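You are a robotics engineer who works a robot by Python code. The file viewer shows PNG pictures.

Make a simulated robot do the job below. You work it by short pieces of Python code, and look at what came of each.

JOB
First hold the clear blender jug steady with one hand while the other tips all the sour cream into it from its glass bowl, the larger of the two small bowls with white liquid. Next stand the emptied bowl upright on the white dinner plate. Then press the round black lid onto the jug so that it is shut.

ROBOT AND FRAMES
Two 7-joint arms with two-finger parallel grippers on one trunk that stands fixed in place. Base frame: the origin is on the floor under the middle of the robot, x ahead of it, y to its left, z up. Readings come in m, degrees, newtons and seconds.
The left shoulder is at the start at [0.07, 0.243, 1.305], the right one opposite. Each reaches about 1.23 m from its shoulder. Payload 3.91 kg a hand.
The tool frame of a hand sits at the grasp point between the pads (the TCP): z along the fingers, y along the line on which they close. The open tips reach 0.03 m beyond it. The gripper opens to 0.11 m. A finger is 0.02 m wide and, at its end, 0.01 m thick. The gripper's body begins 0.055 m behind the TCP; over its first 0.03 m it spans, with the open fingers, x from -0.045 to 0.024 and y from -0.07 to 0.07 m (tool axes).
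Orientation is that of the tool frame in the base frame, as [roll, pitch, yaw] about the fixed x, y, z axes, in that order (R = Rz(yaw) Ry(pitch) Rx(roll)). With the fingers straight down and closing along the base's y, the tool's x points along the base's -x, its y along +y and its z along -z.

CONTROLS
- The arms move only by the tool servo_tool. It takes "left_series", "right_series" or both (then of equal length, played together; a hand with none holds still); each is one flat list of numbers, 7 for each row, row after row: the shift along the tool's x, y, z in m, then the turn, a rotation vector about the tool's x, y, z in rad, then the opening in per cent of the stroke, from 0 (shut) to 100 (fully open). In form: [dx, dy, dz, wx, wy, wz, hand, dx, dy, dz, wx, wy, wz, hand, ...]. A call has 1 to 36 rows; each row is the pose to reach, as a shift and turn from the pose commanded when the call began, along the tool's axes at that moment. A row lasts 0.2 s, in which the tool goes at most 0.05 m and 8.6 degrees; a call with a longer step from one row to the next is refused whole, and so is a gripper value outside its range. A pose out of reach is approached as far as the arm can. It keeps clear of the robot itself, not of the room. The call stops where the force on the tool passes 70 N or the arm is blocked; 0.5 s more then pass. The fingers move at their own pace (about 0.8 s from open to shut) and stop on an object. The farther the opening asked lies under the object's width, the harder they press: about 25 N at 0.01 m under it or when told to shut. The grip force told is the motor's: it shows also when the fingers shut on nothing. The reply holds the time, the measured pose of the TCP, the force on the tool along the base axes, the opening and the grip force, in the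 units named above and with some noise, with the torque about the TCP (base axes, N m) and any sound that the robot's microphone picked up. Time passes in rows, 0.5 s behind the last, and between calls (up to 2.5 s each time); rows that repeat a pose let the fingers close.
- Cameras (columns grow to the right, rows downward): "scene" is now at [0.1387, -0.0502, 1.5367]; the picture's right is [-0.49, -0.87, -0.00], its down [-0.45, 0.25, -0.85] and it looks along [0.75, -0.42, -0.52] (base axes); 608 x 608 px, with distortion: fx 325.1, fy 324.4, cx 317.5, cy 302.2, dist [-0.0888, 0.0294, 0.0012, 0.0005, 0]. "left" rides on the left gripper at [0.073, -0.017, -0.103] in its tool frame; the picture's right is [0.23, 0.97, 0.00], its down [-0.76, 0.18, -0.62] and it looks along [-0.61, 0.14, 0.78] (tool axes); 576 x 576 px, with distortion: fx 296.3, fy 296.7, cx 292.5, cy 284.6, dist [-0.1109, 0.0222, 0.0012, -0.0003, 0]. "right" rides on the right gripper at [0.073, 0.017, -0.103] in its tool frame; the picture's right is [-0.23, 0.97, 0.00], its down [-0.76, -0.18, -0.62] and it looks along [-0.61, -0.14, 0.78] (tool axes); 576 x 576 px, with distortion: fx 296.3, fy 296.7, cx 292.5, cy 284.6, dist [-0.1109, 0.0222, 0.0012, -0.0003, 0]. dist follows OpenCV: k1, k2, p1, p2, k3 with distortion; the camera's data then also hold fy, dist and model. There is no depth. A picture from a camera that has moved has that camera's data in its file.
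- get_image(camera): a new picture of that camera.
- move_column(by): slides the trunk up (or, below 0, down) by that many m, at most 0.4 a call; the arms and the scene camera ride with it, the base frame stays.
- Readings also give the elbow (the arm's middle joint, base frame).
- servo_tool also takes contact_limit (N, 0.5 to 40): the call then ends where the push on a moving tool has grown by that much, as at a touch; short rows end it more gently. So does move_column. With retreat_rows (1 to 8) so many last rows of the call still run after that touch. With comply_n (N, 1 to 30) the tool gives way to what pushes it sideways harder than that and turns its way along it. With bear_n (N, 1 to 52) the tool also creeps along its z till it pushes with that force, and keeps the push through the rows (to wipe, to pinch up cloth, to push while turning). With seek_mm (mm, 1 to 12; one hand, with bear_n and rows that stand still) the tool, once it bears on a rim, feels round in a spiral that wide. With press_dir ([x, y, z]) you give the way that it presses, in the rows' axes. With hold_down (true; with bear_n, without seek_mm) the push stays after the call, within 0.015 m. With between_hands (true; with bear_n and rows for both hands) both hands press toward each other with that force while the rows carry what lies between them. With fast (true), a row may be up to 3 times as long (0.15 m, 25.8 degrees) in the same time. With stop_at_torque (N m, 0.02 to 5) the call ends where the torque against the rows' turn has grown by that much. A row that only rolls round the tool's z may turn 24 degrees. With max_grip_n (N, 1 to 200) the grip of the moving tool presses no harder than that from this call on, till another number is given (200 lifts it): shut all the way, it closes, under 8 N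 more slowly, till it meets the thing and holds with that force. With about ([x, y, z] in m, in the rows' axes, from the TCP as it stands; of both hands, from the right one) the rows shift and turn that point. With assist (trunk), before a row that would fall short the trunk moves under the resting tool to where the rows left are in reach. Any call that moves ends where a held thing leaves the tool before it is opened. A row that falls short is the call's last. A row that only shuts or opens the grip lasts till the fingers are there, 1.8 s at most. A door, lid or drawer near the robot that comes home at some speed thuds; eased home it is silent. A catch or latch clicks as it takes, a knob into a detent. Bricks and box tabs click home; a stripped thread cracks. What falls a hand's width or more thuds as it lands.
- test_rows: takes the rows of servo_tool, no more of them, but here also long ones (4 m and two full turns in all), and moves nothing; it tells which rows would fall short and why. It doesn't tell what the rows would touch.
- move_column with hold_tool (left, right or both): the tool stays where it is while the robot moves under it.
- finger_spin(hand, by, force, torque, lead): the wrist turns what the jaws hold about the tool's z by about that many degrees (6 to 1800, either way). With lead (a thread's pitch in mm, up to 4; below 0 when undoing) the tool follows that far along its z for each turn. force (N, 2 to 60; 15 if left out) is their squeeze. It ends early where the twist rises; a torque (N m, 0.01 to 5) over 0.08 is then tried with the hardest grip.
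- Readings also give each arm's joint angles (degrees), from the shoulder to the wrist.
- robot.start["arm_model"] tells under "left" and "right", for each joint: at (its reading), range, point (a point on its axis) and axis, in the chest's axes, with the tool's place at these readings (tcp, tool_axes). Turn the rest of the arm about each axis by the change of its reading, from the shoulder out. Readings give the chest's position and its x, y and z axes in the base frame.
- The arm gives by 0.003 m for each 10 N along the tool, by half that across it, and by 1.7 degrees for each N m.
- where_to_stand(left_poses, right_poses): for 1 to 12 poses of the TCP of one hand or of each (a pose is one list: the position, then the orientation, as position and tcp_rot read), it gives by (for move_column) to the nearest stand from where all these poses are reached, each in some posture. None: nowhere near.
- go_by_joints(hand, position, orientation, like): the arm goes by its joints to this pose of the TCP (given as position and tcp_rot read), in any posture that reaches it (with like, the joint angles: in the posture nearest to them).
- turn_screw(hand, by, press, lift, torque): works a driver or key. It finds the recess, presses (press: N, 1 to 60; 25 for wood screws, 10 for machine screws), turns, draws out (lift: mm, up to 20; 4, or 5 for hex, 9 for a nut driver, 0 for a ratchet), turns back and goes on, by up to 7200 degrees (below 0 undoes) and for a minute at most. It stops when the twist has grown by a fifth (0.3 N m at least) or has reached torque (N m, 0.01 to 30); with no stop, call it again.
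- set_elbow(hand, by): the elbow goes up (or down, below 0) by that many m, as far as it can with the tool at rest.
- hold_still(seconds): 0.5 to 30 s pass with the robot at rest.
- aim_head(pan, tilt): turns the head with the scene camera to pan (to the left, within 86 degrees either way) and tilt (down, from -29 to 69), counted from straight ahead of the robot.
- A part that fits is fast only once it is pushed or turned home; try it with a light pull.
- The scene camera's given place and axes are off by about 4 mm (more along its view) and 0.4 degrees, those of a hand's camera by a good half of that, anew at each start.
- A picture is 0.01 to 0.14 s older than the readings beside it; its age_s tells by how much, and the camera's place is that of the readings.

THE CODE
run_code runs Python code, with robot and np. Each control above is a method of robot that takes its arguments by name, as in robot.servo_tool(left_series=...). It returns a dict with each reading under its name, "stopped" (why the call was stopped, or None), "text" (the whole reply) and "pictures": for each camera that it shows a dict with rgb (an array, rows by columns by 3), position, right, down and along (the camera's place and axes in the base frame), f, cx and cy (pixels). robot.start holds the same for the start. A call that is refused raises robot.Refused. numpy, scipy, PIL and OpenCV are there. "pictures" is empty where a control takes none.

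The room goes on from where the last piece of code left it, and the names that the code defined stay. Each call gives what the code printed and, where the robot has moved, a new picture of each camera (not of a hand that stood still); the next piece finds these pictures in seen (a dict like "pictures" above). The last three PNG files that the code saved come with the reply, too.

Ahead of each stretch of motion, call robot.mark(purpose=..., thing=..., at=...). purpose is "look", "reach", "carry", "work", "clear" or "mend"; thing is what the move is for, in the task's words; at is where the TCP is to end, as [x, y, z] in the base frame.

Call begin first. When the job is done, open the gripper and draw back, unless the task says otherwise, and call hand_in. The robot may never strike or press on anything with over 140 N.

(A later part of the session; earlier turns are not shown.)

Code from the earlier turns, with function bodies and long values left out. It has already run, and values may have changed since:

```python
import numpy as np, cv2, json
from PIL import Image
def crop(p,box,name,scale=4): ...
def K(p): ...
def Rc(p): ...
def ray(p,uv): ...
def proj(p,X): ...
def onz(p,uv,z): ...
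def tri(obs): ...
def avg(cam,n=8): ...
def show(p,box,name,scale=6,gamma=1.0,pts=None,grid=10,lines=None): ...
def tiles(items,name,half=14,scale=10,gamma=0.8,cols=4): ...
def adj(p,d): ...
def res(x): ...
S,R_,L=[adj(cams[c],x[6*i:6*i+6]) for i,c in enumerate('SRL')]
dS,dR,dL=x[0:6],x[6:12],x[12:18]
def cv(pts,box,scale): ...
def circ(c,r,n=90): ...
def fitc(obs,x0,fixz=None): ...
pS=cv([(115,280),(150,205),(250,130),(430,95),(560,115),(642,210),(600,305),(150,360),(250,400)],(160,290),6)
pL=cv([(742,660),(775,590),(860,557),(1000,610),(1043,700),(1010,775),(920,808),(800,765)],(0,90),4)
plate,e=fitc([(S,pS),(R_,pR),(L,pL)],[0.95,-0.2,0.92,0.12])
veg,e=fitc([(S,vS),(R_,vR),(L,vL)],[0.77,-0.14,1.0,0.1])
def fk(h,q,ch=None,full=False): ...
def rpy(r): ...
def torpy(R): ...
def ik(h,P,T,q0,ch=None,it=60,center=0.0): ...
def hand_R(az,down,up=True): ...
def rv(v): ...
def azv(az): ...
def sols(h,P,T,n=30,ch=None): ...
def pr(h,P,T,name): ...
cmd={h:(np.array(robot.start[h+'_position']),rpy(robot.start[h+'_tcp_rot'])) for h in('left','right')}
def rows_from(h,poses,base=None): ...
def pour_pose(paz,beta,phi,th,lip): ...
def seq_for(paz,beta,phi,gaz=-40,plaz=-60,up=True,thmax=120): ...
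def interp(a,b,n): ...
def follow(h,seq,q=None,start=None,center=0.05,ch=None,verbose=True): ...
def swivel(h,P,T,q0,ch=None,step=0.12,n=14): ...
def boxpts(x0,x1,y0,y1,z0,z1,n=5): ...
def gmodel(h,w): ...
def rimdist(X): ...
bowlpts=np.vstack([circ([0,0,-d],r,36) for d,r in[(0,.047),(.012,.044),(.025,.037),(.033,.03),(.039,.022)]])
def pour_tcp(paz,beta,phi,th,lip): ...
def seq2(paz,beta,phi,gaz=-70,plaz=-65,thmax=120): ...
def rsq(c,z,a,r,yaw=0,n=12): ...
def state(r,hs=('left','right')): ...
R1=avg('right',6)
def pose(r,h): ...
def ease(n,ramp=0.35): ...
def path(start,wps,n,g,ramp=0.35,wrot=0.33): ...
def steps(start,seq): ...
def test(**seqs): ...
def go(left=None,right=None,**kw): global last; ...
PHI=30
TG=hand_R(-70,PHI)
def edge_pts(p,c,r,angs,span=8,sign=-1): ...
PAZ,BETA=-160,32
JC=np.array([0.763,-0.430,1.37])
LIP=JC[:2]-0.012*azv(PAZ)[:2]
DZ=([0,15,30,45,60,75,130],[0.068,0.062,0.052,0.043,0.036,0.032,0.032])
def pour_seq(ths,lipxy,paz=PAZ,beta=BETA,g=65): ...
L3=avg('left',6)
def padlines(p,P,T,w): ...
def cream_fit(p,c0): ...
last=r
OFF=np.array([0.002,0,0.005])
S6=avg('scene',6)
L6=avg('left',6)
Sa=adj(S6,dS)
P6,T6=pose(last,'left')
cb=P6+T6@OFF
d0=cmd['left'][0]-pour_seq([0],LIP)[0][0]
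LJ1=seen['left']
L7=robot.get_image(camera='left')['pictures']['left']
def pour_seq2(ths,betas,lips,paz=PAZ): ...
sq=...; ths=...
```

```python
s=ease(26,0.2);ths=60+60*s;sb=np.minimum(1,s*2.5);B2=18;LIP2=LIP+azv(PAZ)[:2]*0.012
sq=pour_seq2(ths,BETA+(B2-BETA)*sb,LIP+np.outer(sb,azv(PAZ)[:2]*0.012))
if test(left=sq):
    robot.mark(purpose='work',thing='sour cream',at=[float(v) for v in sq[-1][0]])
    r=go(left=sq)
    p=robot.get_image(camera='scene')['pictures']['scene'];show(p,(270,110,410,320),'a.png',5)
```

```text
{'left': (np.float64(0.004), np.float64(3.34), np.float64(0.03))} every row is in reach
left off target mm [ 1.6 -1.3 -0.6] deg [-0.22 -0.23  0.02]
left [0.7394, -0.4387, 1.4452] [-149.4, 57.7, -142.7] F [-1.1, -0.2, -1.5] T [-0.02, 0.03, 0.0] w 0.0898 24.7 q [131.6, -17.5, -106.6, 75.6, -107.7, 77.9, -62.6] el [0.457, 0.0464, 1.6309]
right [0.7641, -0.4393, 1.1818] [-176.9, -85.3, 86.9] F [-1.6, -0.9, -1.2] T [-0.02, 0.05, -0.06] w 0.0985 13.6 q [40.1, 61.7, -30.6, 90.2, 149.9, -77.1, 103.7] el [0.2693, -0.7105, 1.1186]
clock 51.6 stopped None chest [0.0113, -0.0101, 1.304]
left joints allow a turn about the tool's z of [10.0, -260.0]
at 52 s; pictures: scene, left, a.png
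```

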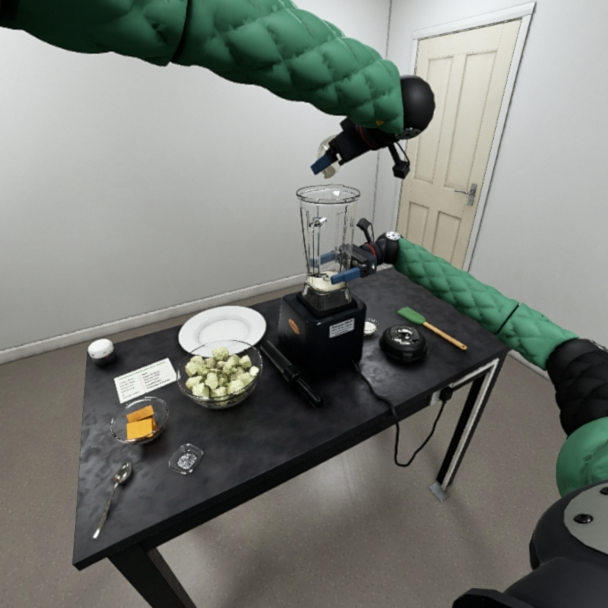

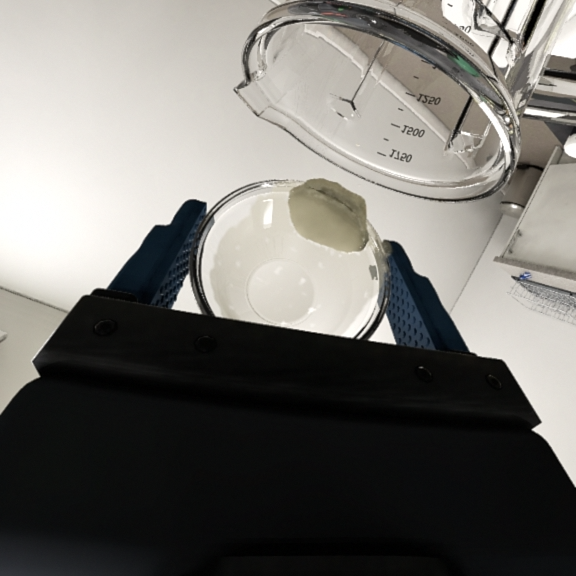

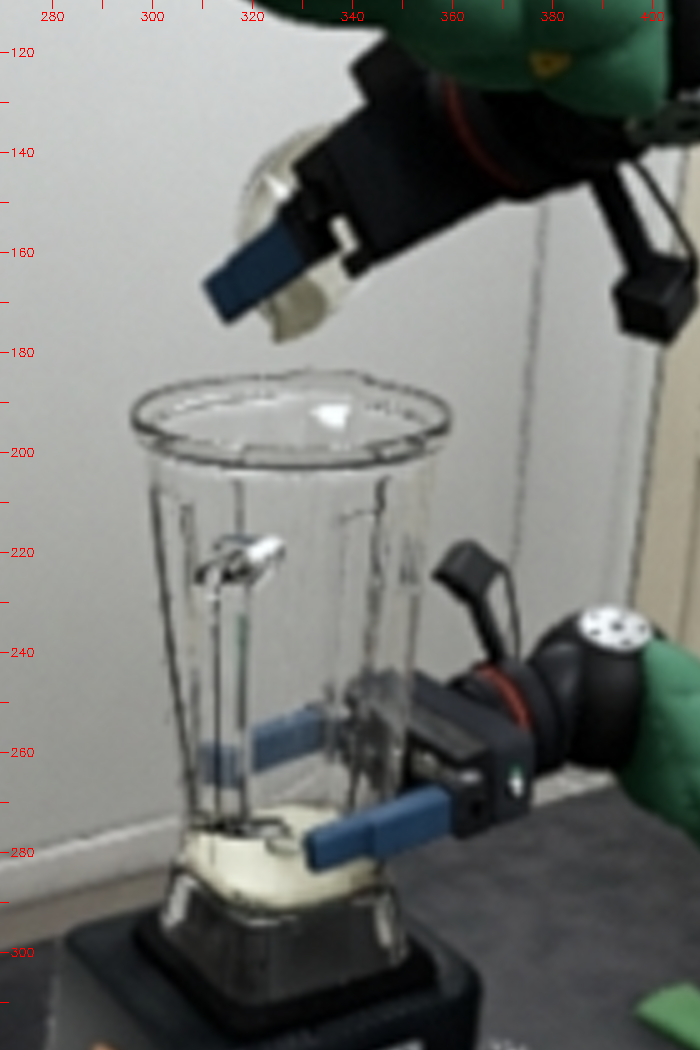

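```python
LJ2=seen['left'];PJ2=pose(last,'left')
def bowlview(ps,name,box=(180,140,420,350),sc=2.4,gamma=1.0):
    ims=[]
    for p in ps:
        show(p,box,'/tmp/t.png',sc,gamma,grid=0);ims.append(np.array(Image.open('/tmp/t.png')))
    import os;os.remove('/tmp/t.png')
    Image.fromarray(np.hstack(ims)).save(name)
a=robot.get_image(camera='left')['pictures']['left']
r=robot.hold_still(seconds=3);state(r);last=r
b=robot.get_image(camera='left')['pictures']['left']
bowlview([LJ2,a,b],'a.png',sc=2.2)
```

```text
left [0.7393, -0.4387, 1.4452] [-149.4, 57.7, -142.8] F [0.1, -0.6, -0.7] T [0.02, 0.04, -0.02] w 0.0898 24.9 q [131.6, -17.5, -106.6, 75.6, -107.7, 77.9, -62.6] el [0.45, 0.0496, 1.6289]
right [0.7641, -0.4393, 1.1818] [-176.9, -85.3, 86.9] F [-0.3, -0.4, -0.3] T [0.06, -0.03, -0.13] w 0.0985 13.3 q [40.1, 61.7, -30.6, 90.2, 149.9, -77.2, 103.7] el [0.2693, -0.7105, 1.1186]
clock 57.5 stopped None chest [0.0112, -0.0101, 1.304]
at 58 s; pictures: scene, a.png
```

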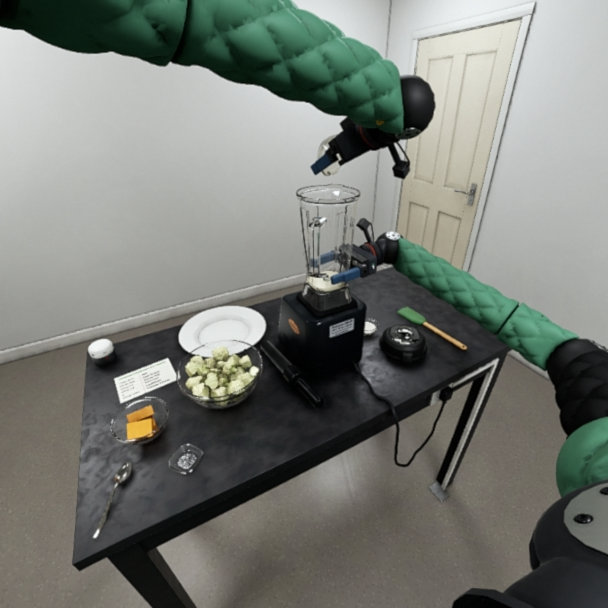

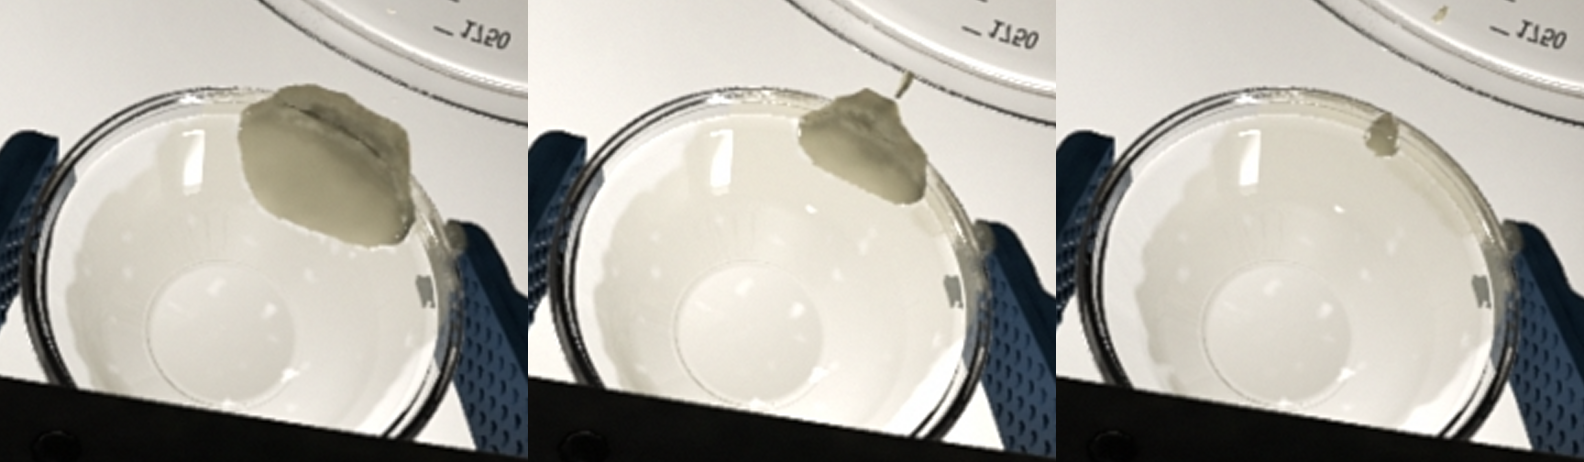

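```python
L8=avg('left',6)
bowlview([b,L8],'a.png',sc=3)
show(L8,(220,0,540,215),'b.png',4,gamma=1.3,lines=[proj(L8,circ(JC,0.07,180))])
show(LJ1,(250,25,560,290),'c.png',4,gamma=0.9,lines=[proj(LJ1,circ(JC,0.07,180))])
```

```text
at 60 s; pictures: a.png, b.png, c.png
```

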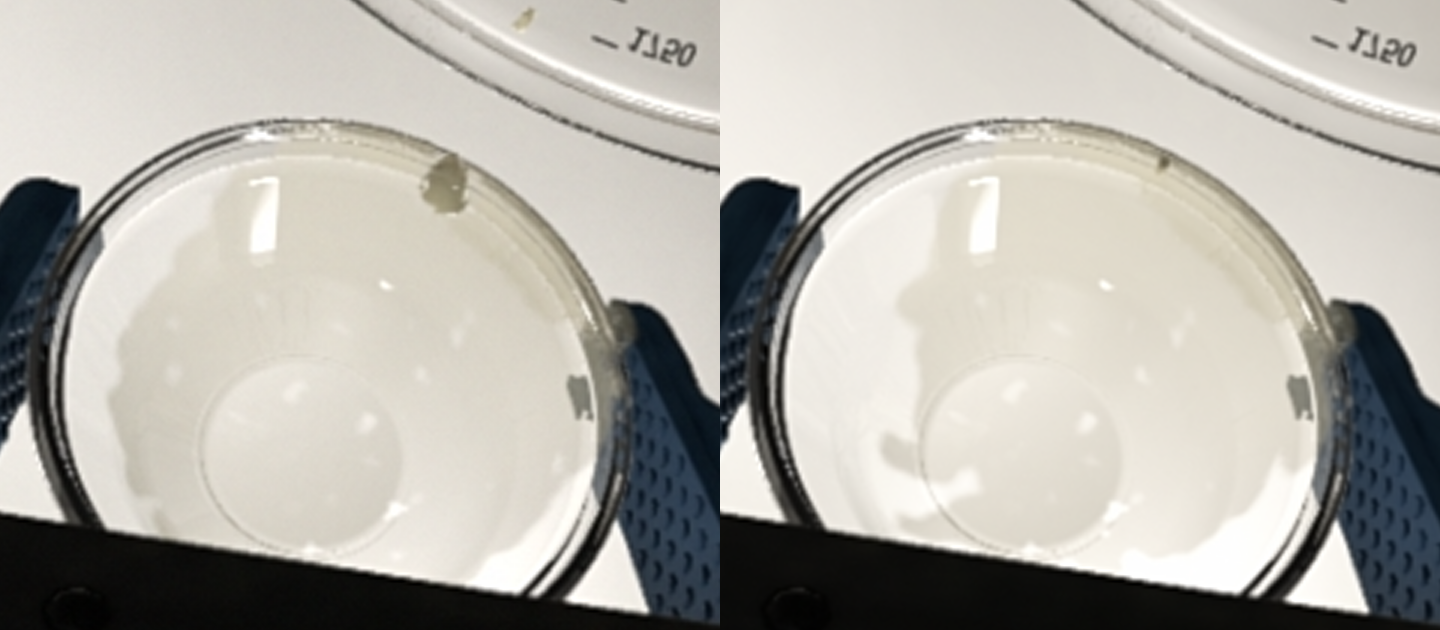

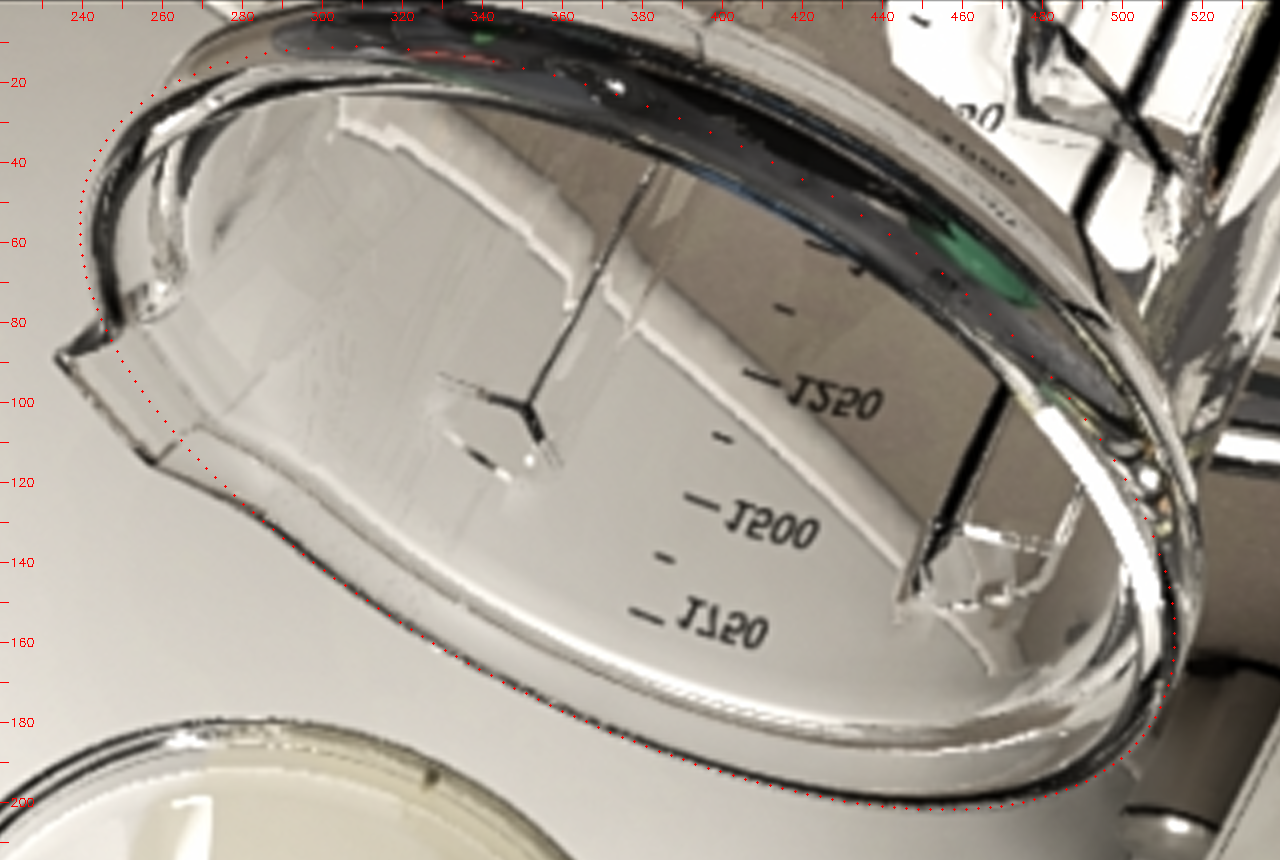

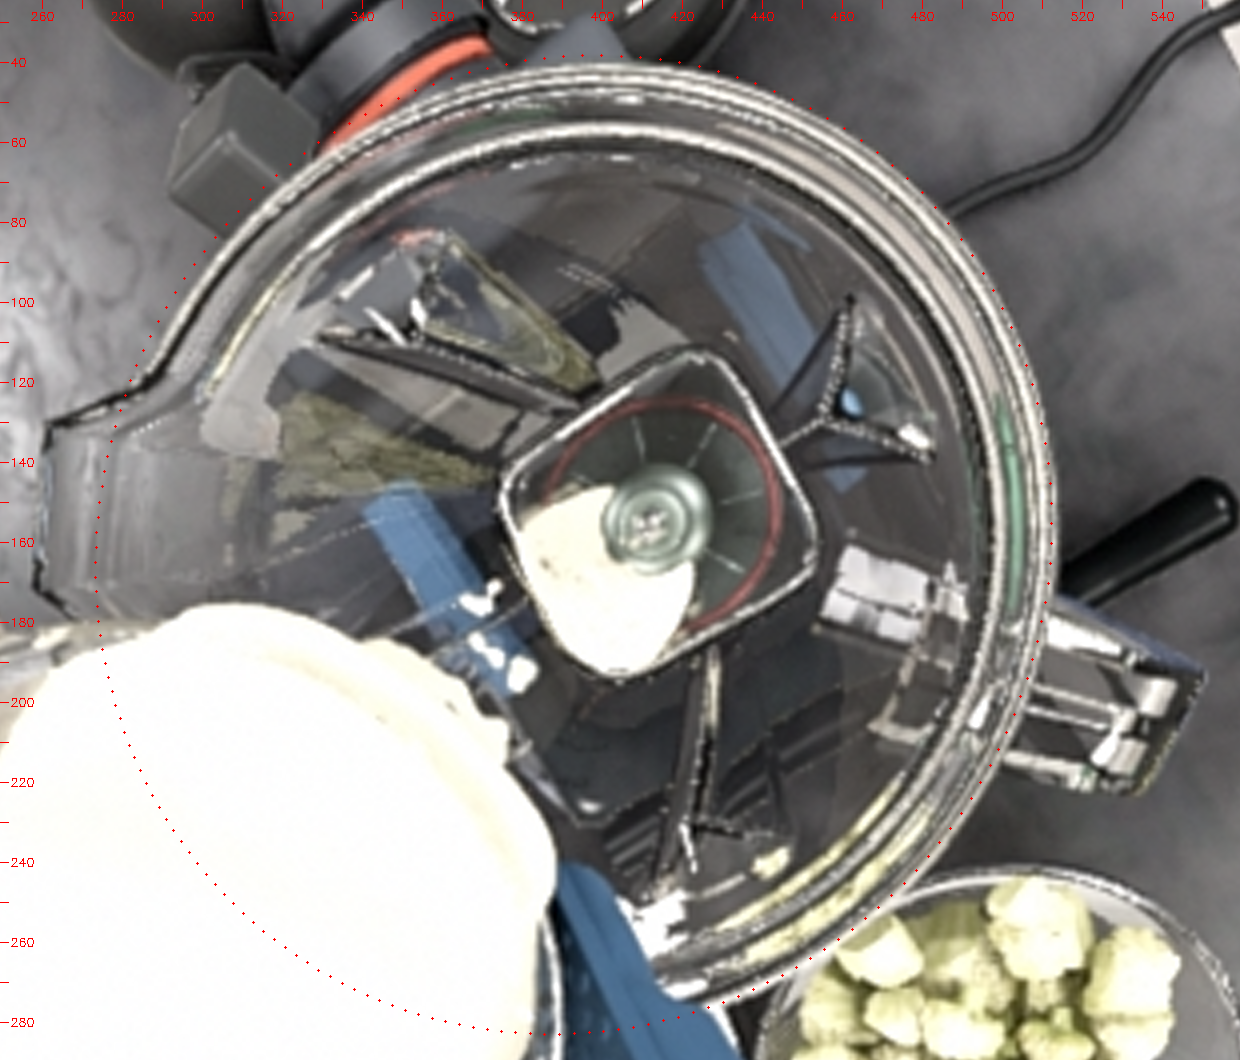

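```python
def sil(p,c,r,angs,span=8): return edge_pts(p,c,r,angs,span)
R2=avg('right',4)
obs=[(R2,sil(R2,plate[:3],plate[3],np.arange(-75,80,10))),(R1,sil(R1,plate[:3],plate[3],np.arange(-45,90,10))),(L3,sil(L3,plate[:3],plate[3],np.arange(-110,-175,-8))),(S,pS),(L,pL)]
f,e=fitc(obs,plate);print(f,e)
show(R2,(400,190,576,350),'a.png',5,gamma=2,lines=[proj(R2,circ(f[:3],f[3]))],pts=obs[0][1])
show(L3,(0,90,130,290),'b.png',5,gamma=3,lines=[proj(L3,circ(f[:3],f[3])),proj(L3,circ([f[0],f[1],0.907],0.08))],pts=obs[2][1])
wS=cv([(240,290),(265,235),(330,192),(420,176),(500,195),(535,245),(510,290)],(160,290),6)
print(fitc([(S,wS)],[1.009,-0.2,0.907,0.08],fixz=0.907),fitc([(S,wS)],[1.009,-0.2,0.912,0.08],fixz=0.912))
```

```text
[ 1.0055 -0.1979  0.9261  0.1379] 2.1171489886757136
(array([ 1.0109, -0.2007,  0.907 ,  0.0771]), np.float64(0.19262013112307033)) (array([ 1.004 , -0.1996,  0.912 ,  0.0765]), np.float64(0.19262013112304288))
at 60 s; pictures: a.png, b.png
```

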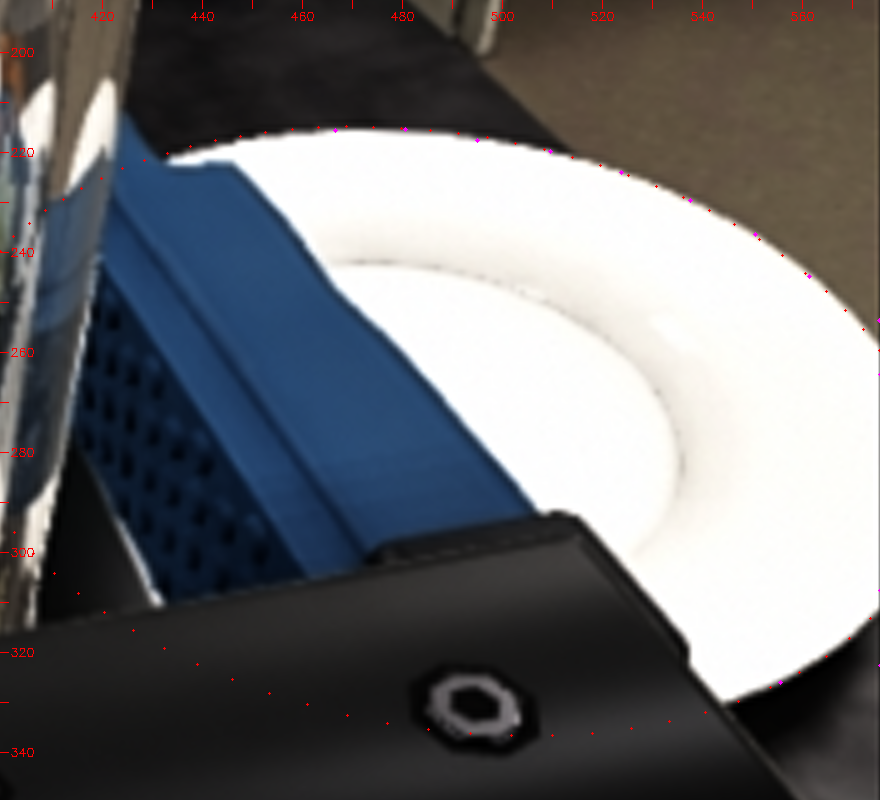

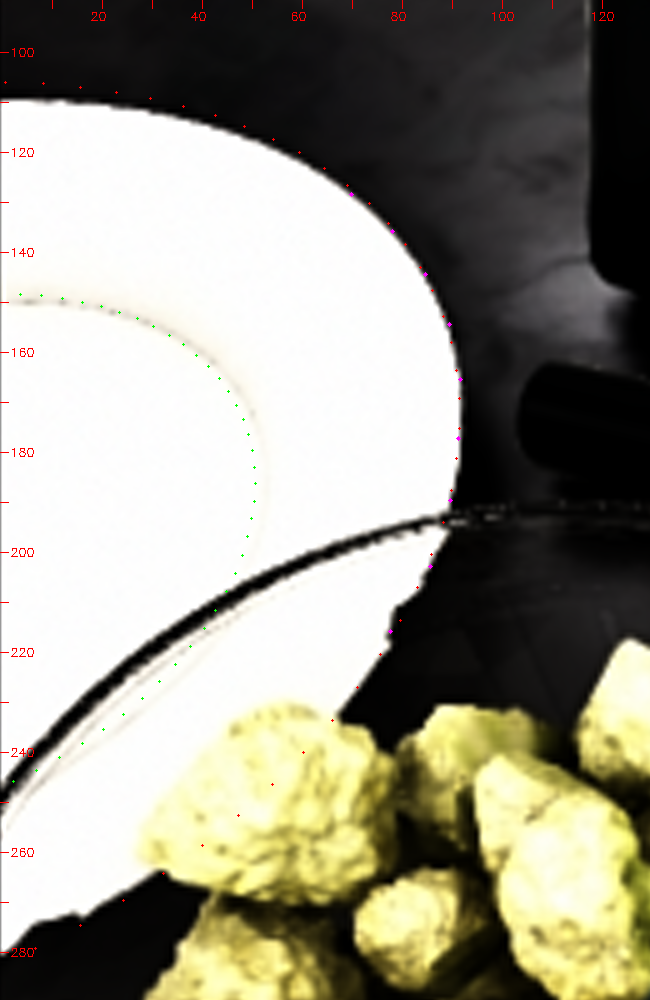

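```python
TP=hand_R(-65,PHI);PC=np.array([1.006,-0.199,0.909])
GP=np.r_[(PC-TP@OFF)[:2],0.951]
wps=[pour_tcp(PAZ,24,PHI,80,np.r_[LIP2,JC[2]+0.042])[:2],pour_tcp(PAZ,36,PHI,38,np.r_[LIP,JC[2]+0.066])[:2],
     (np.array([0.875,-0.335,1.43]),hand_R(-106,PHI)),(np.array([0.975,-0.225,1.24]),hand_R(-80,PHI)),(GP+[0,0,0.09],hand_R(-66,PHI)),(GP+[0,0,0.022],TP)]
sq=path(cmd['left'],wps,36,0,ramp=0.14,wrot=0.3)
m=1
for s in sq:
    Rb=s[1]@TG.T
    G=np.vstack([s[0]+v@s[1].T for v in gmodel('left',0.09).values()]+[s[0]+s[1]@OFF+(bowlpts*[1,1,1.08])@Rb.T])
    dj=np.hypot(np.maximum(np.hypot(*(G[:,:2]-JC[:2]).T)-0.071,0),np.maximum(G[:,2]-1.372,0)).min()
    dv=np.hypot(np.maximum(np.hypot(*(G[:,:2]-veg[:2]).T)-0.104,0),np.maximum(G[:,2]-1.0,0)).min()
    print(s[0].round(3),'tilt %.0f jug %.3f veg %.3f'%(np.degrees(np.arccos(min(1,Rb[2,2]))),dj,dv))
ok=test(left=sq)
```

```text
[ 0.738 -0.437  1.446] tilt 120 jug 0.029 veg 0.434
[ 0.739 -0.437  1.447] tilt 118 jug 0.029 veg 0.434
[ 0.742 -0.436  1.449] tilt 114 jug 0.030 veg 0.434
[ 0.746 -0.434  1.452] tilt 108 jug 0.031 veg 0.434
[ 0.752 -0.432  1.455] tilt 101 jug 0.032 veg 0.434
[ 0.758 -0.43   1.458] tilt 94 jug 0.034 veg 0.435
[ 0.764 -0.427  1.461] tilt 86 jug 0.037 veg 0.436
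[ 0.771 -0.425  1.462] tilt 79 jug 0.039 veg 0.437
[ 0.777 -0.423  1.464] tilt 71 jug 0.040 veg 0.438
[ 0.784 -0.42   1.465] tilt 64 jug 0.042 veg 0.438
[ 0.79  -0.418  1.466] tilt 56 jug 0.042 veg 0.439
[ 0.798 -0.415  1.467] tilt 49 jug 0.043 veg 0.440
[ 0.805 -0.412  1.468] tilt 42 jug 0.045 veg 0.442
[ 0.814 -0.407  1.467] tilt 35 jug 0.045 veg 0.443
[ 0.823 -0.399  1.465] tilt 28 jug 0.043 veg 0.443
[ 0.833 -0.387  1.46 ] tilt 20 jug 0.039 veg 0.438
[ 0.844 -0.374  1.453] tilt 13 jug 0.036 veg 0.429
[ 0.856 -0.359  1.445] tilt 6 jug 0.037 veg 0.419
[ 0.868 -0.344  1.436] tilt 2 jug 0.041 veg 0.408
[ 0.88  -0.329  1.425] tilt 1 jug 0.049 veg 0.396
[ 0.895 -0.313  1.408] tilt 2 jug 0.058 veg 0.377
[ 0.912 -0.294  1.384] tilt 2 jug 0.072 veg 0.353
[ 0.929 -0.276  1.355] tilt 2 jug 0.094 veg 0.325
[ 0.945 -0.258  1.322] tilt 1 jug 0.117 veg 0.294
[ 0.959 -0.242  1.288] tilt 0 jug 0.137 veg 0.264
[ 0.971 -0.229  1.255] tilt 0 jug 0.154 veg 0.235
[ 0.979 -0.22   1.222] tilt 0 jug 0.165 veg 0.208
[ 0.987 -0.212  1.187] tilt 0 jug 0.176 veg 0.178
[ 0.994 -0.205  1.15 ] tilt 0 jug 0.187 veg 0.143
[ 0.999 -0.199  1.111] tilt 0 jug 0.195 veg 0.107
[ 1.003 -0.195  1.072] tilt 0 jug 0.200 veg 0.073
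[ 1.004 -0.194  1.034] tilt 0 jug 0.202 veg 0.041
[ 1.004 -0.194  1.003] tilt 0 jug 0.202 veg 0.022
[ 1.004 -0.194  0.983] tilt 0 jug 0.202 veg 0.014
[ 1.004 -0.194  0.974] tilt 0 jug 0.202 veg 0.011
[ 1.004 -0.194  0.973] tilt 0 jug 0.202 veg 0.010
{'left': (np.float64(0.0405), np.float64(8.18), np.float64(0.29))} every row is in reach
at 60 s; pictures: scene
```

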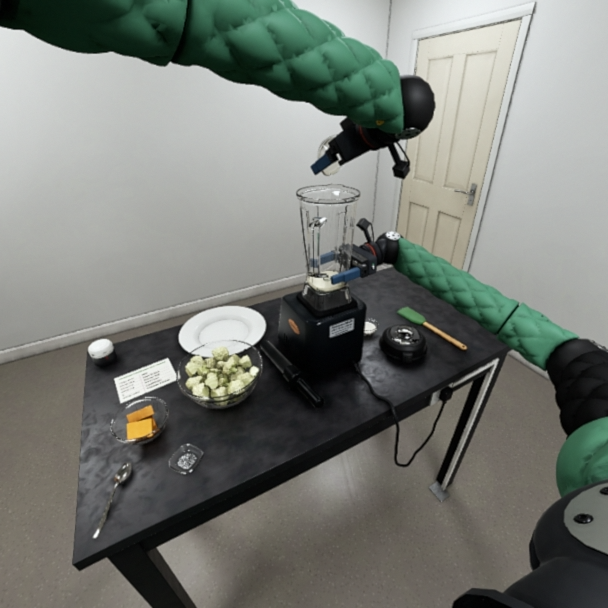

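```python
TP=hand_R(-76,PHI)
GP=np.r_[(PC-TP@OFF)[:2],0.951]
wps=[pour_tcp(PAZ,24,PHI,80,np.r_[LIP2,JC[2]+0.042])[:2],pour_tcp(PAZ,36,PHI,38,np.r_[LIP,JC[2]+0.066])[:2],
     (np.array([0.875,-0.335,1.43]),hand_R(-108,PHI)),(np.array([0.975,-0.225,1.24]),hand_R(-86,PHI)),(GP+[0,0,0.09],hand_R(-77,PHI)),(GP+[0,0,0.018],TP)]
sq=path(cmd['left'],wps,36,0,ramp=0.14,wrot=0.31)
if test(left=sq) and steps(cmd['left'],sq)[1]<8.5:
    robot.mark(purpose='carry',thing='emptied glass bowl to the white dinner plate',at=[float(v) for v in GP])
    r=go(left=sq)
```

```text
{'left': (np.float64(0.0419), np.float64(8.05), np.float64(0.29))} every row is in reach
left off target mm [ 4.4 -0.6  3.5] deg [-0.02  0.1   0.03]
left [1.0091, -0.1944, 0.9725] [179.8, -60.0, -75.8] F [-1.4, 0.0, -0.5] T [0.0, -0.02, -0.02] w 0.0898 24.5 q [70.0, 9.5, -77.9, 55.6, -65.5, 38.6, -55.5] el [0.5803, 0.2966, 1.1298]
right [0.7642, -0.4395, 1.1817] [-176.4, -85.2, 86.4] F [0.4, 1.0, 0.3] T [0.04, 0.01, -0.05] w 0.0985 13.0 q [39.8, 62.1, -30.4, 90.3, 150.4, -77.3, 103.3] el [0.2664, -0.7121, 1.1189]
clock 68.0 stopped None chest [0.0133, -0.0051, 1.3045]
left joints allow a turn about the tool's z of [110.0, -280.0]
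at 68 s; pictures: scene, left
```

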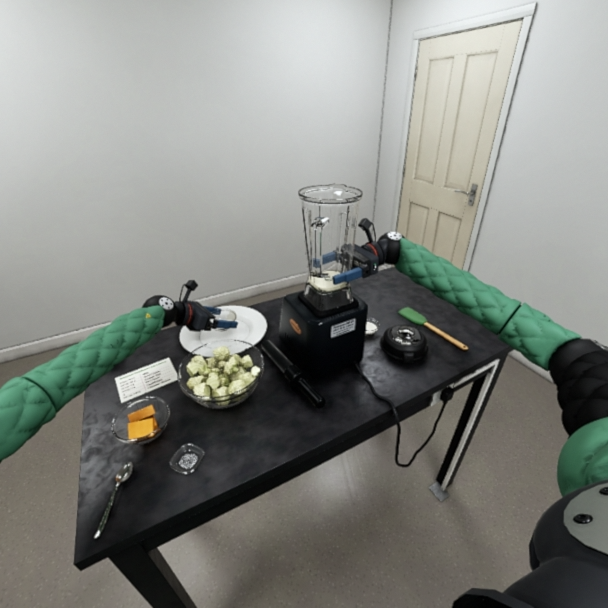

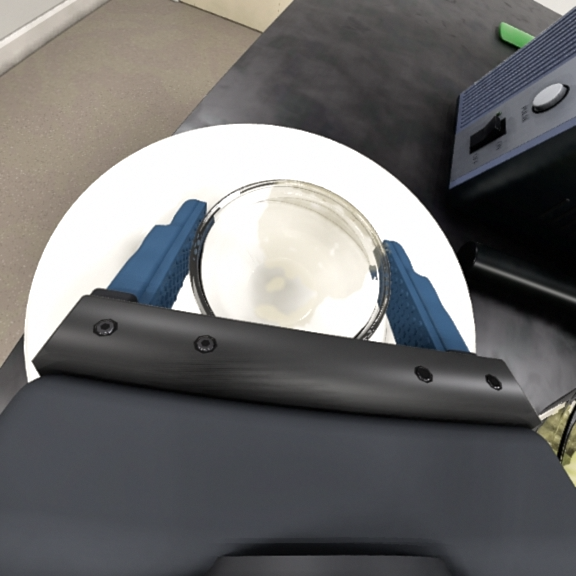

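```python
L9=avg('left',4)
pts=edge_pts(L9,f[:3],f[3],np.arange(-76-100,-76+111,12),span=12)
print(fitc([(L9,pts)],f,fixz=0.925),fitc([(L9,pts)]+obs,f))
cmd['left']=pose(last,'left');P,T=cmd['left']
zs=[0.9695,0.965,0.9605,0.9575]+list(np.arange(0.956,0.942,-0.0015))
sq=[(np.r_[P[:2]+(GP[:2]-P[:2])*min(1,(i+1)/4),z],TP,0) for i,z in enumerate(zs)]
robot.mark(purpose='carry',thing='emptied glass bowl to the white dinner plate',at=[float(v) for v in GP])
r=go(left=sq,contact_limit=3.5)
```

```text
(array([ 1.0069, -0.202 ,  0.925 ,  0.1351]), np.float64(0.5718271759146362)) (array([ 1.0062, -0.2002,  0.9251,  0.1362]), np.float64(2.0834488929573673))
left off target mm [-1.6  0.4  4.5] deg [-0.1  -0.02  0.2 ]
left [1.0031, -0.1934, 0.947] [180.0, -60.1, -75.8] F [1.3, 1.1, 0.9] T [-0.01, 0.0, -0.01] w 0.0898 24.5 q [68.3, 9.3, -77.7, 55.1, -65.6, 38.0, -57.1] el [0.573, 0.294, 1.1152]
right [0.764, -0.4395, 1.1817] [-176.4, -85.2, 86.4] F [-0.6, -1.8, -0.2] T [-0.06, 0.05, 0.09] w 0.0985 13.3 q [39.8, 62.0, -30.4, 90.2, 150.3, -77.3, 103.4] el [0.2691, -0.712, 1.1207]
clock 71.5 stopped stopped in row 12 (left hand): the force on the tool changed by as much as was asked; the commanded pose now lies on the row's line, as far along as the tool got chest [0.0136, -0.0061, 1.3055]
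left joints allow a turn about the tool's z of [110.0, -280.0]
stopped in row 12 (left hand) the force on the tool changed by as much as was asked; the commanded pose now lies on the row's line, as far along as the tool got
at 72 s; pictures: scene, left
```

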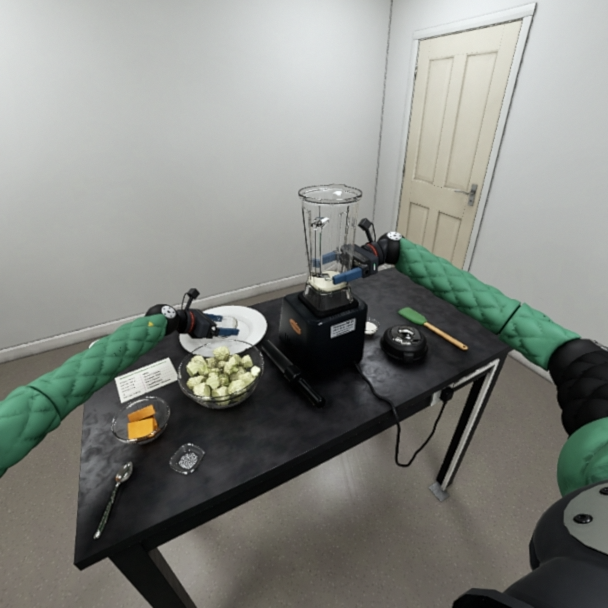

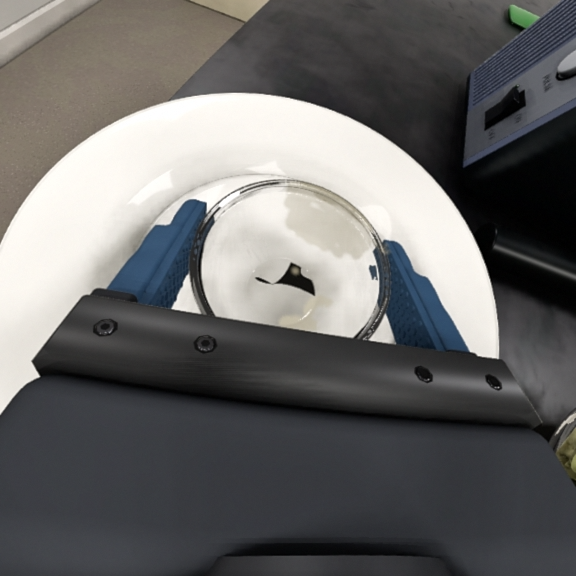

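```python
P,T=cmd['left']
REST=np.array([0.885,-0.135,1.31]);TRST=hand_R(-112,-8)
sq=[(P,T,100)]*2+path((P,T),[(P-0.02*T[:,2]+[0,0,0.022],T),(P-0.05*T[:,2]+[0,0,0.09],hand_R(-80,25)),(REST,TRST)],17,100,ramp=0.3)
if test(left=sq):
    robot.mark(purpose='clear',thing='emptied glass bowl',at=[float(v) for v in REST])
    r=go(left=sq)
```

```text
{'left': (np.float64(0.0386), np.float64(5.92), np.float64(0.3))} every row is in reach
left off target mm [-2.3 -1.3  0.1] deg [ 0.13 -0.5   0.03]
left [0.8827, -0.1363, 1.3101] [-3.1, -82.3, 71.1] F [-0.2, -0.6, 0.1] T [0.01, 0.01, 0.0] w 0.1099 0.1 q [67.9, 13.3, -50.2, 70.5, -34.7, 68.1, -70.4] el [0.574, 0.3392, 1.1288]
right [0.764, -0.4393, 1.1817] [-176.4, -85.2, 86.4] F [1.6, 0.8, -0.5] T [0.02, -0.03, -0.13] w 0.0985 12.9 q [39.7, 62.1, -30.4, 90.2, 150.4, -77.3, 103.2] el [0.2654, -0.7111, 1.1175]
clock 76.5 stopped None chest [0.0143, -0.0053, 1.3054]
left joints allow a turn about the tool's z of [110.0, -290.0]
at 77 s; pictures: scene, left
```

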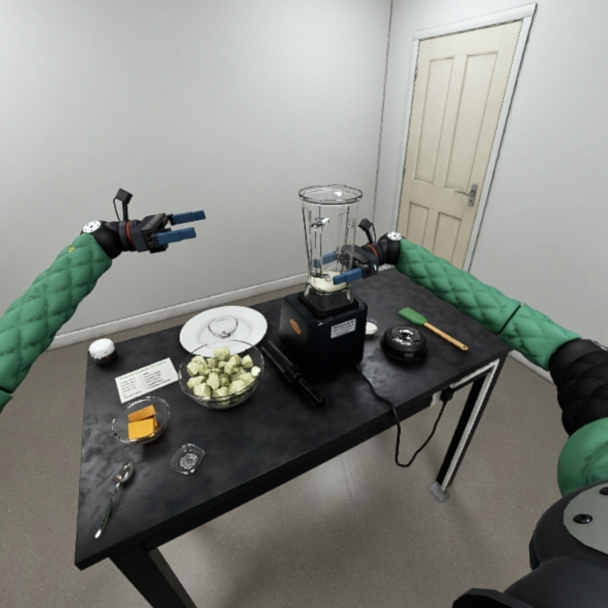

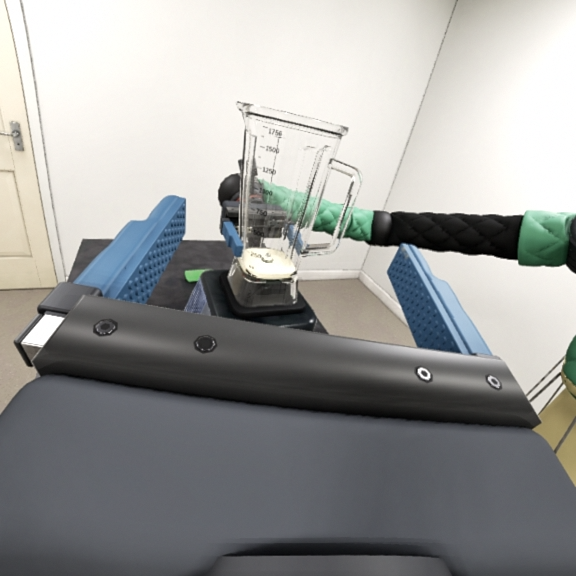

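```python
S7=avg('scene',12);Sa=adj(S7,dS);LR0=avg('left',8)
LC=np.array([0.684,-0.655])
def lidlines(p,c,prof): return [proj(p,circ([c[0],c[1],z],r,120)) for r,z in prof]
prof=[(0.069,0.922),(0.059,0.950),(0.043,0.957),(0.022,0.96),(0.058,0.90)]
show(L3,(295,30,375,125),'a.png',11,gamma=0.5,lines=lidlines(L3,LC,prof))
show(Sa,(370,312,440,378),'b.png',15,gamma=0.5,lines=lidlines(Sa,LC,prof))
show(R_,(268,140,330,202),'c.png',16,gamma=0.6,lines=lidlines(R_,LC,prof))
```

```text
at 77 s; pictures: a.png, b.png, c.png
```

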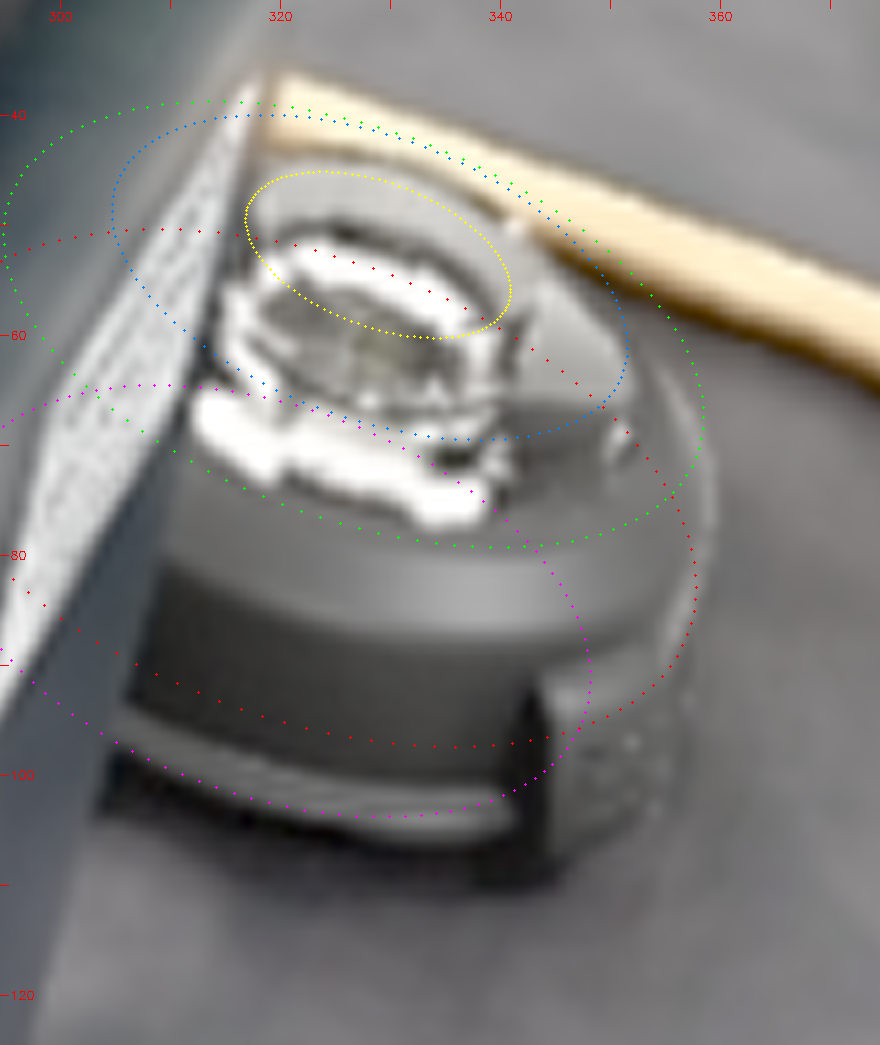

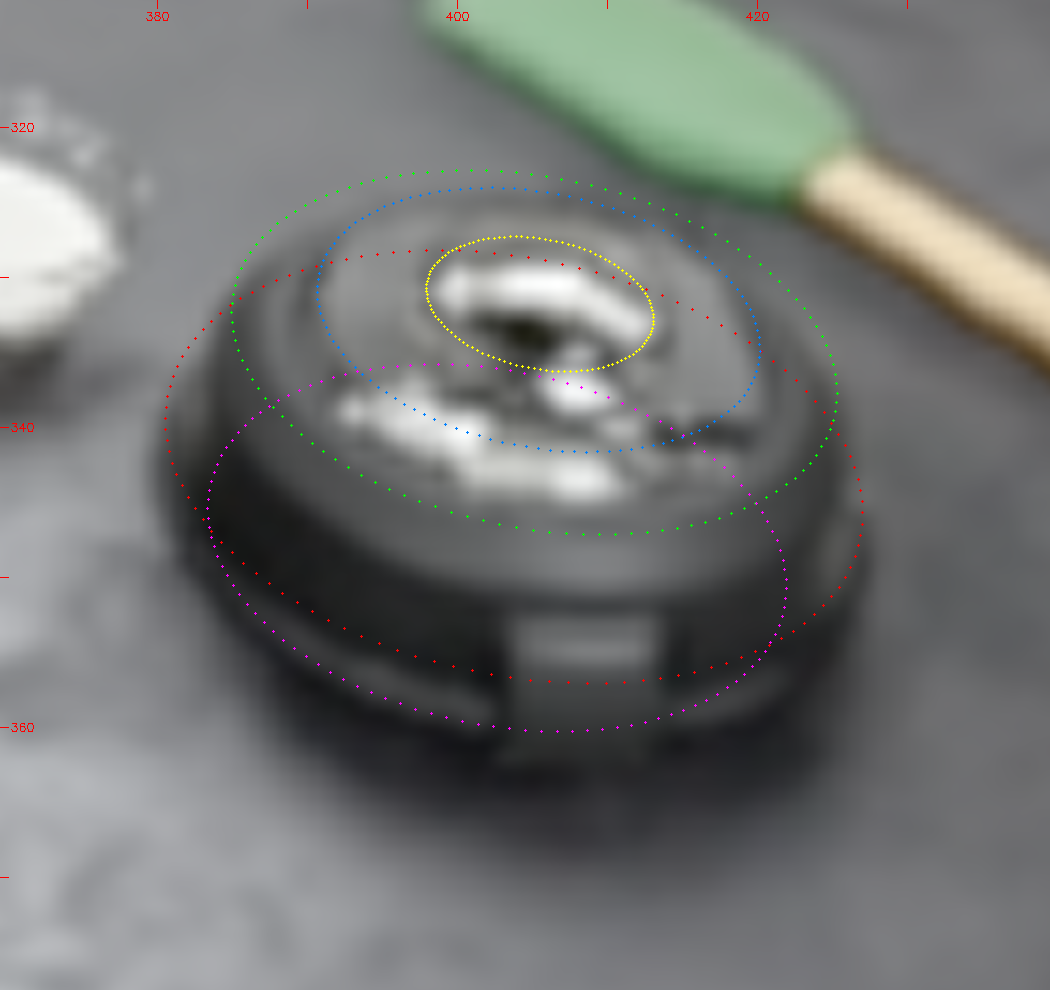

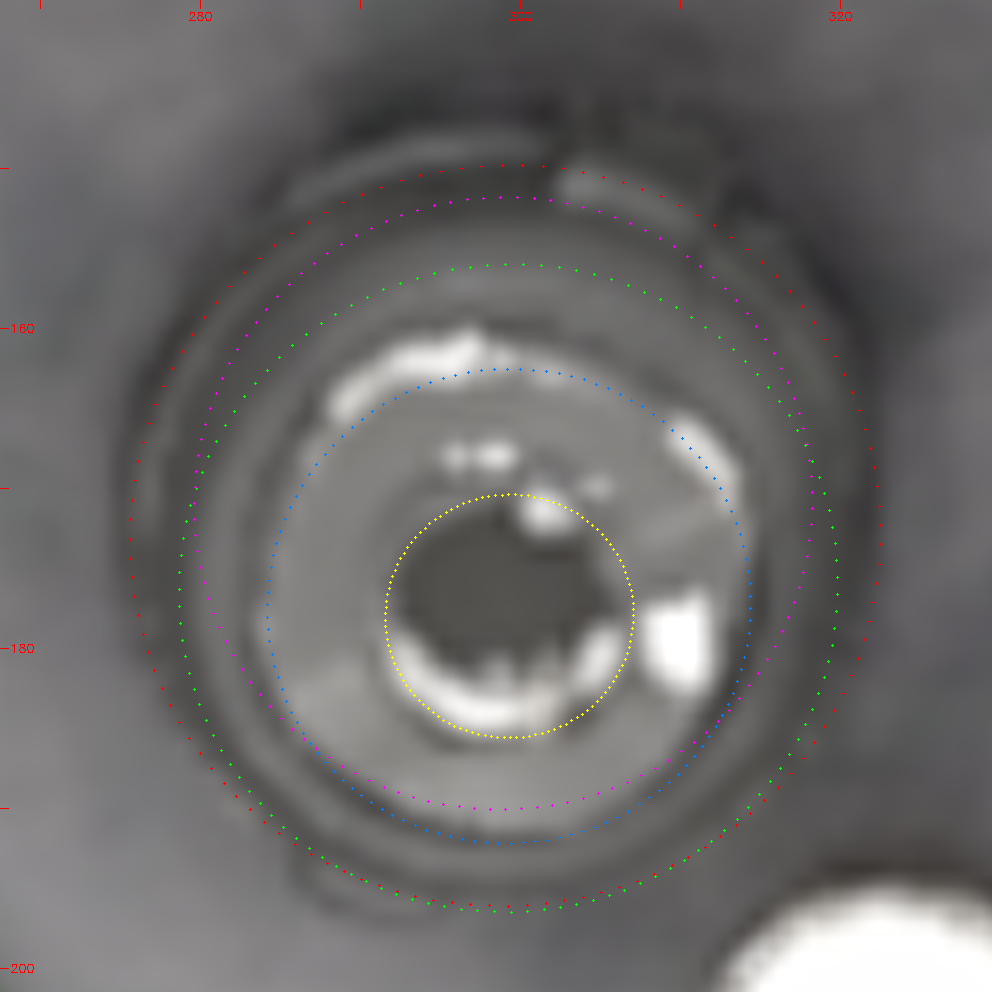

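```python
cmd['right']=pose(last,'right');P,T=cmd['right']
TL=hand_R(95,90);PL=np.array([0.683,-0.655,1.055])
out1=P+np.array([0,-0.085,0.007])
sq=[(P,T,100)]*2+path((P,T),[(P+[0,-0.045,0.004],T),(out1,hand_R(90,10)),(np.array([0.725,-0.61,1.15]),hand_R(92,48)),(PL,TL)],20,100,ramp=0.25)
def clear_blender(G):
    d=np.abs(G[:,:2]-JC[:2])
    base=np.linalg.norm(np.c_[np.maximum(d-[0.09,0.095],0),np.maximum(G[:,2]-1.11,0)],axis=1).min()
    rj=np.interp(G[:,2],[1.1,1.15,1.35,1.37],[0.065,0.048,0.062,0.08])
    return base,np.hypot(np.maximum(np.hypot(*d.T)-rj,0),np.maximum(G[:,2]-1.372,0)).min()
for s in sq[1::2]:
    G=np.vstack([s[0]+v@s[1].T for v in gmodel('right',0.11).values()]);print(s[0].round(3),np.round(clear_blender(G),3))
ok=test(right=sq)
T2=hand_R(168,90)
rest=[(np.r_[PL[:2],0.975],TL,100),(np.r_[PL[:2],1.1],TL,100),(np.array([0.70,-0.63,1.35]),hand_R(130,90),100),(np.array([0.72,-0.58,1.45]),hand_R(150,90),100),(JC+[0,0,0.09],T2,100),(JC+[0,0,0.05],T2,100),(JC+[0,0,0.13],T2,100)]
print(robot.test_rows(right_series=rows_from('right',sq[1::2]+rest))['text'])
```

```text
[ 0.764 -0.439  1.182] [0.029 0.003]
[ 0.764 -0.45   1.183] [0.032 0.004]
[ 0.764 -0.499  1.187] [0.05  0.015]
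[ 0.761 -0.547  1.187] [0.058 0.05 ]
[ 0.748 -0.578  1.175] [0.052 0.074]
[ 0.731 -0.602  1.158] [0.058 0.093]
[ 0.718 -0.62   1.139] [0.068 0.099]
[ 0.705 -0.637  1.113] [0.087 0.09 ]
[ 0.693 -0.649  1.082] [0.081 0.083]
[ 0.685 -0.654  1.059] [0.046 0.077]
[ 0.683 -0.655  1.055] [0.04  0.075]
{'right': (np.float64(0.0291), np.float64(6.83), np.float64(0.28))} every row is in reach
every row is in reach
at 77 s; pictures: scene
```

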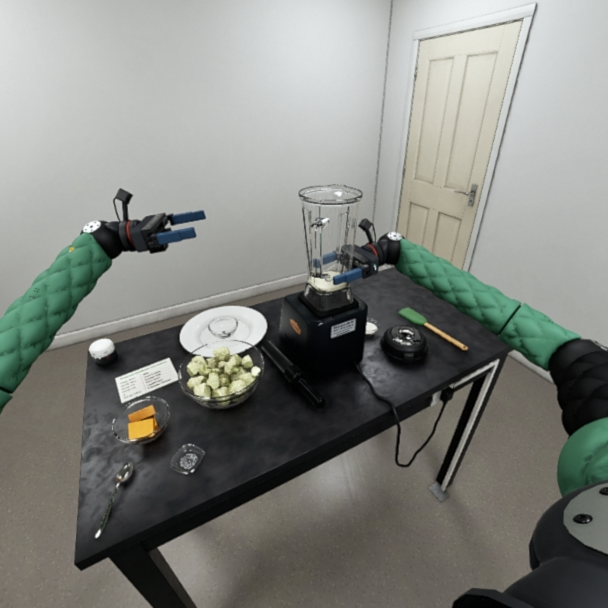

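```python
robot.mark(purpose='clear',thing='clear blender jug',at=[float(v) for v in P])
r=go(right=sq[:1],max_grip_n=200)
robot.mark(purpose='reach',thing='round black lid',at=[0.683,-0.655,0.975])
r=go(right=sq[2:])
```

```text
right off target mm [-0.3 -1.1  0.4] deg [0.01 0.08 0.2 ]
left [0.8823, -0.137, 1.309] [-3.1, -82.3, 71.1] F [0.4, -0.5, 0.2] T [0.0, 0.03, 0.0] w 0.1099 0.1 q [67.8, 13.3, -50.2, 70.5, -34.7, 68.2, -70.4] el [0.5708, 0.3389, 1.1292]
right [0.7637, -0.4404, 1.1821] [-175.5, -85.2, 85.7] F [-1.5, 0.6, 0.1] T [0.01, 0.02, -0.05] w 0.11 0.1 q [39.7, 62.0, -30.4, 90.2, 150.4, -77.3, 103.3] el [0.2654, -0.7111, 1.1175]
clock 77.3 stopped None chest [0.0141, -0.0054, 1.3053]
right joints allow a turn about the tool's z of [80.0, -300.0]
right off target mm [-0.3  0.1  1. ] deg [ 0.  -0.   0.3]
left [0.8823, -0.1372, 1.3091] [-3.1, -82.3, 71.1] F [-0.7, -0.5, 0.6] T [0.0, -0.03, 0.02] w 0.1099 0.0 q [67.9, 13.3, -50.2, 70.3, -34.7, 68.3, -70.4] el [0.5726, 0.3401, 1.1255]
right [0.6827, -0.6549, 1.056] [180.0, 0.0, 95.3] F [0.2, 0.3, -0.2] T [0.03, 0.04, 0.0] w 0.11 0.1 q [46.6, 78.5, -45.0, 99.7, 82.3, -93.0, 102.6] el [0.1833, -0.7706, 1.2353]
clock 81.6 stopped None chest [0.0128, -0.0063, 1.3031]
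right joints allow a turn about the tool's z of [70.0, -270.0]
at 82 s; pictures: scene, right
```

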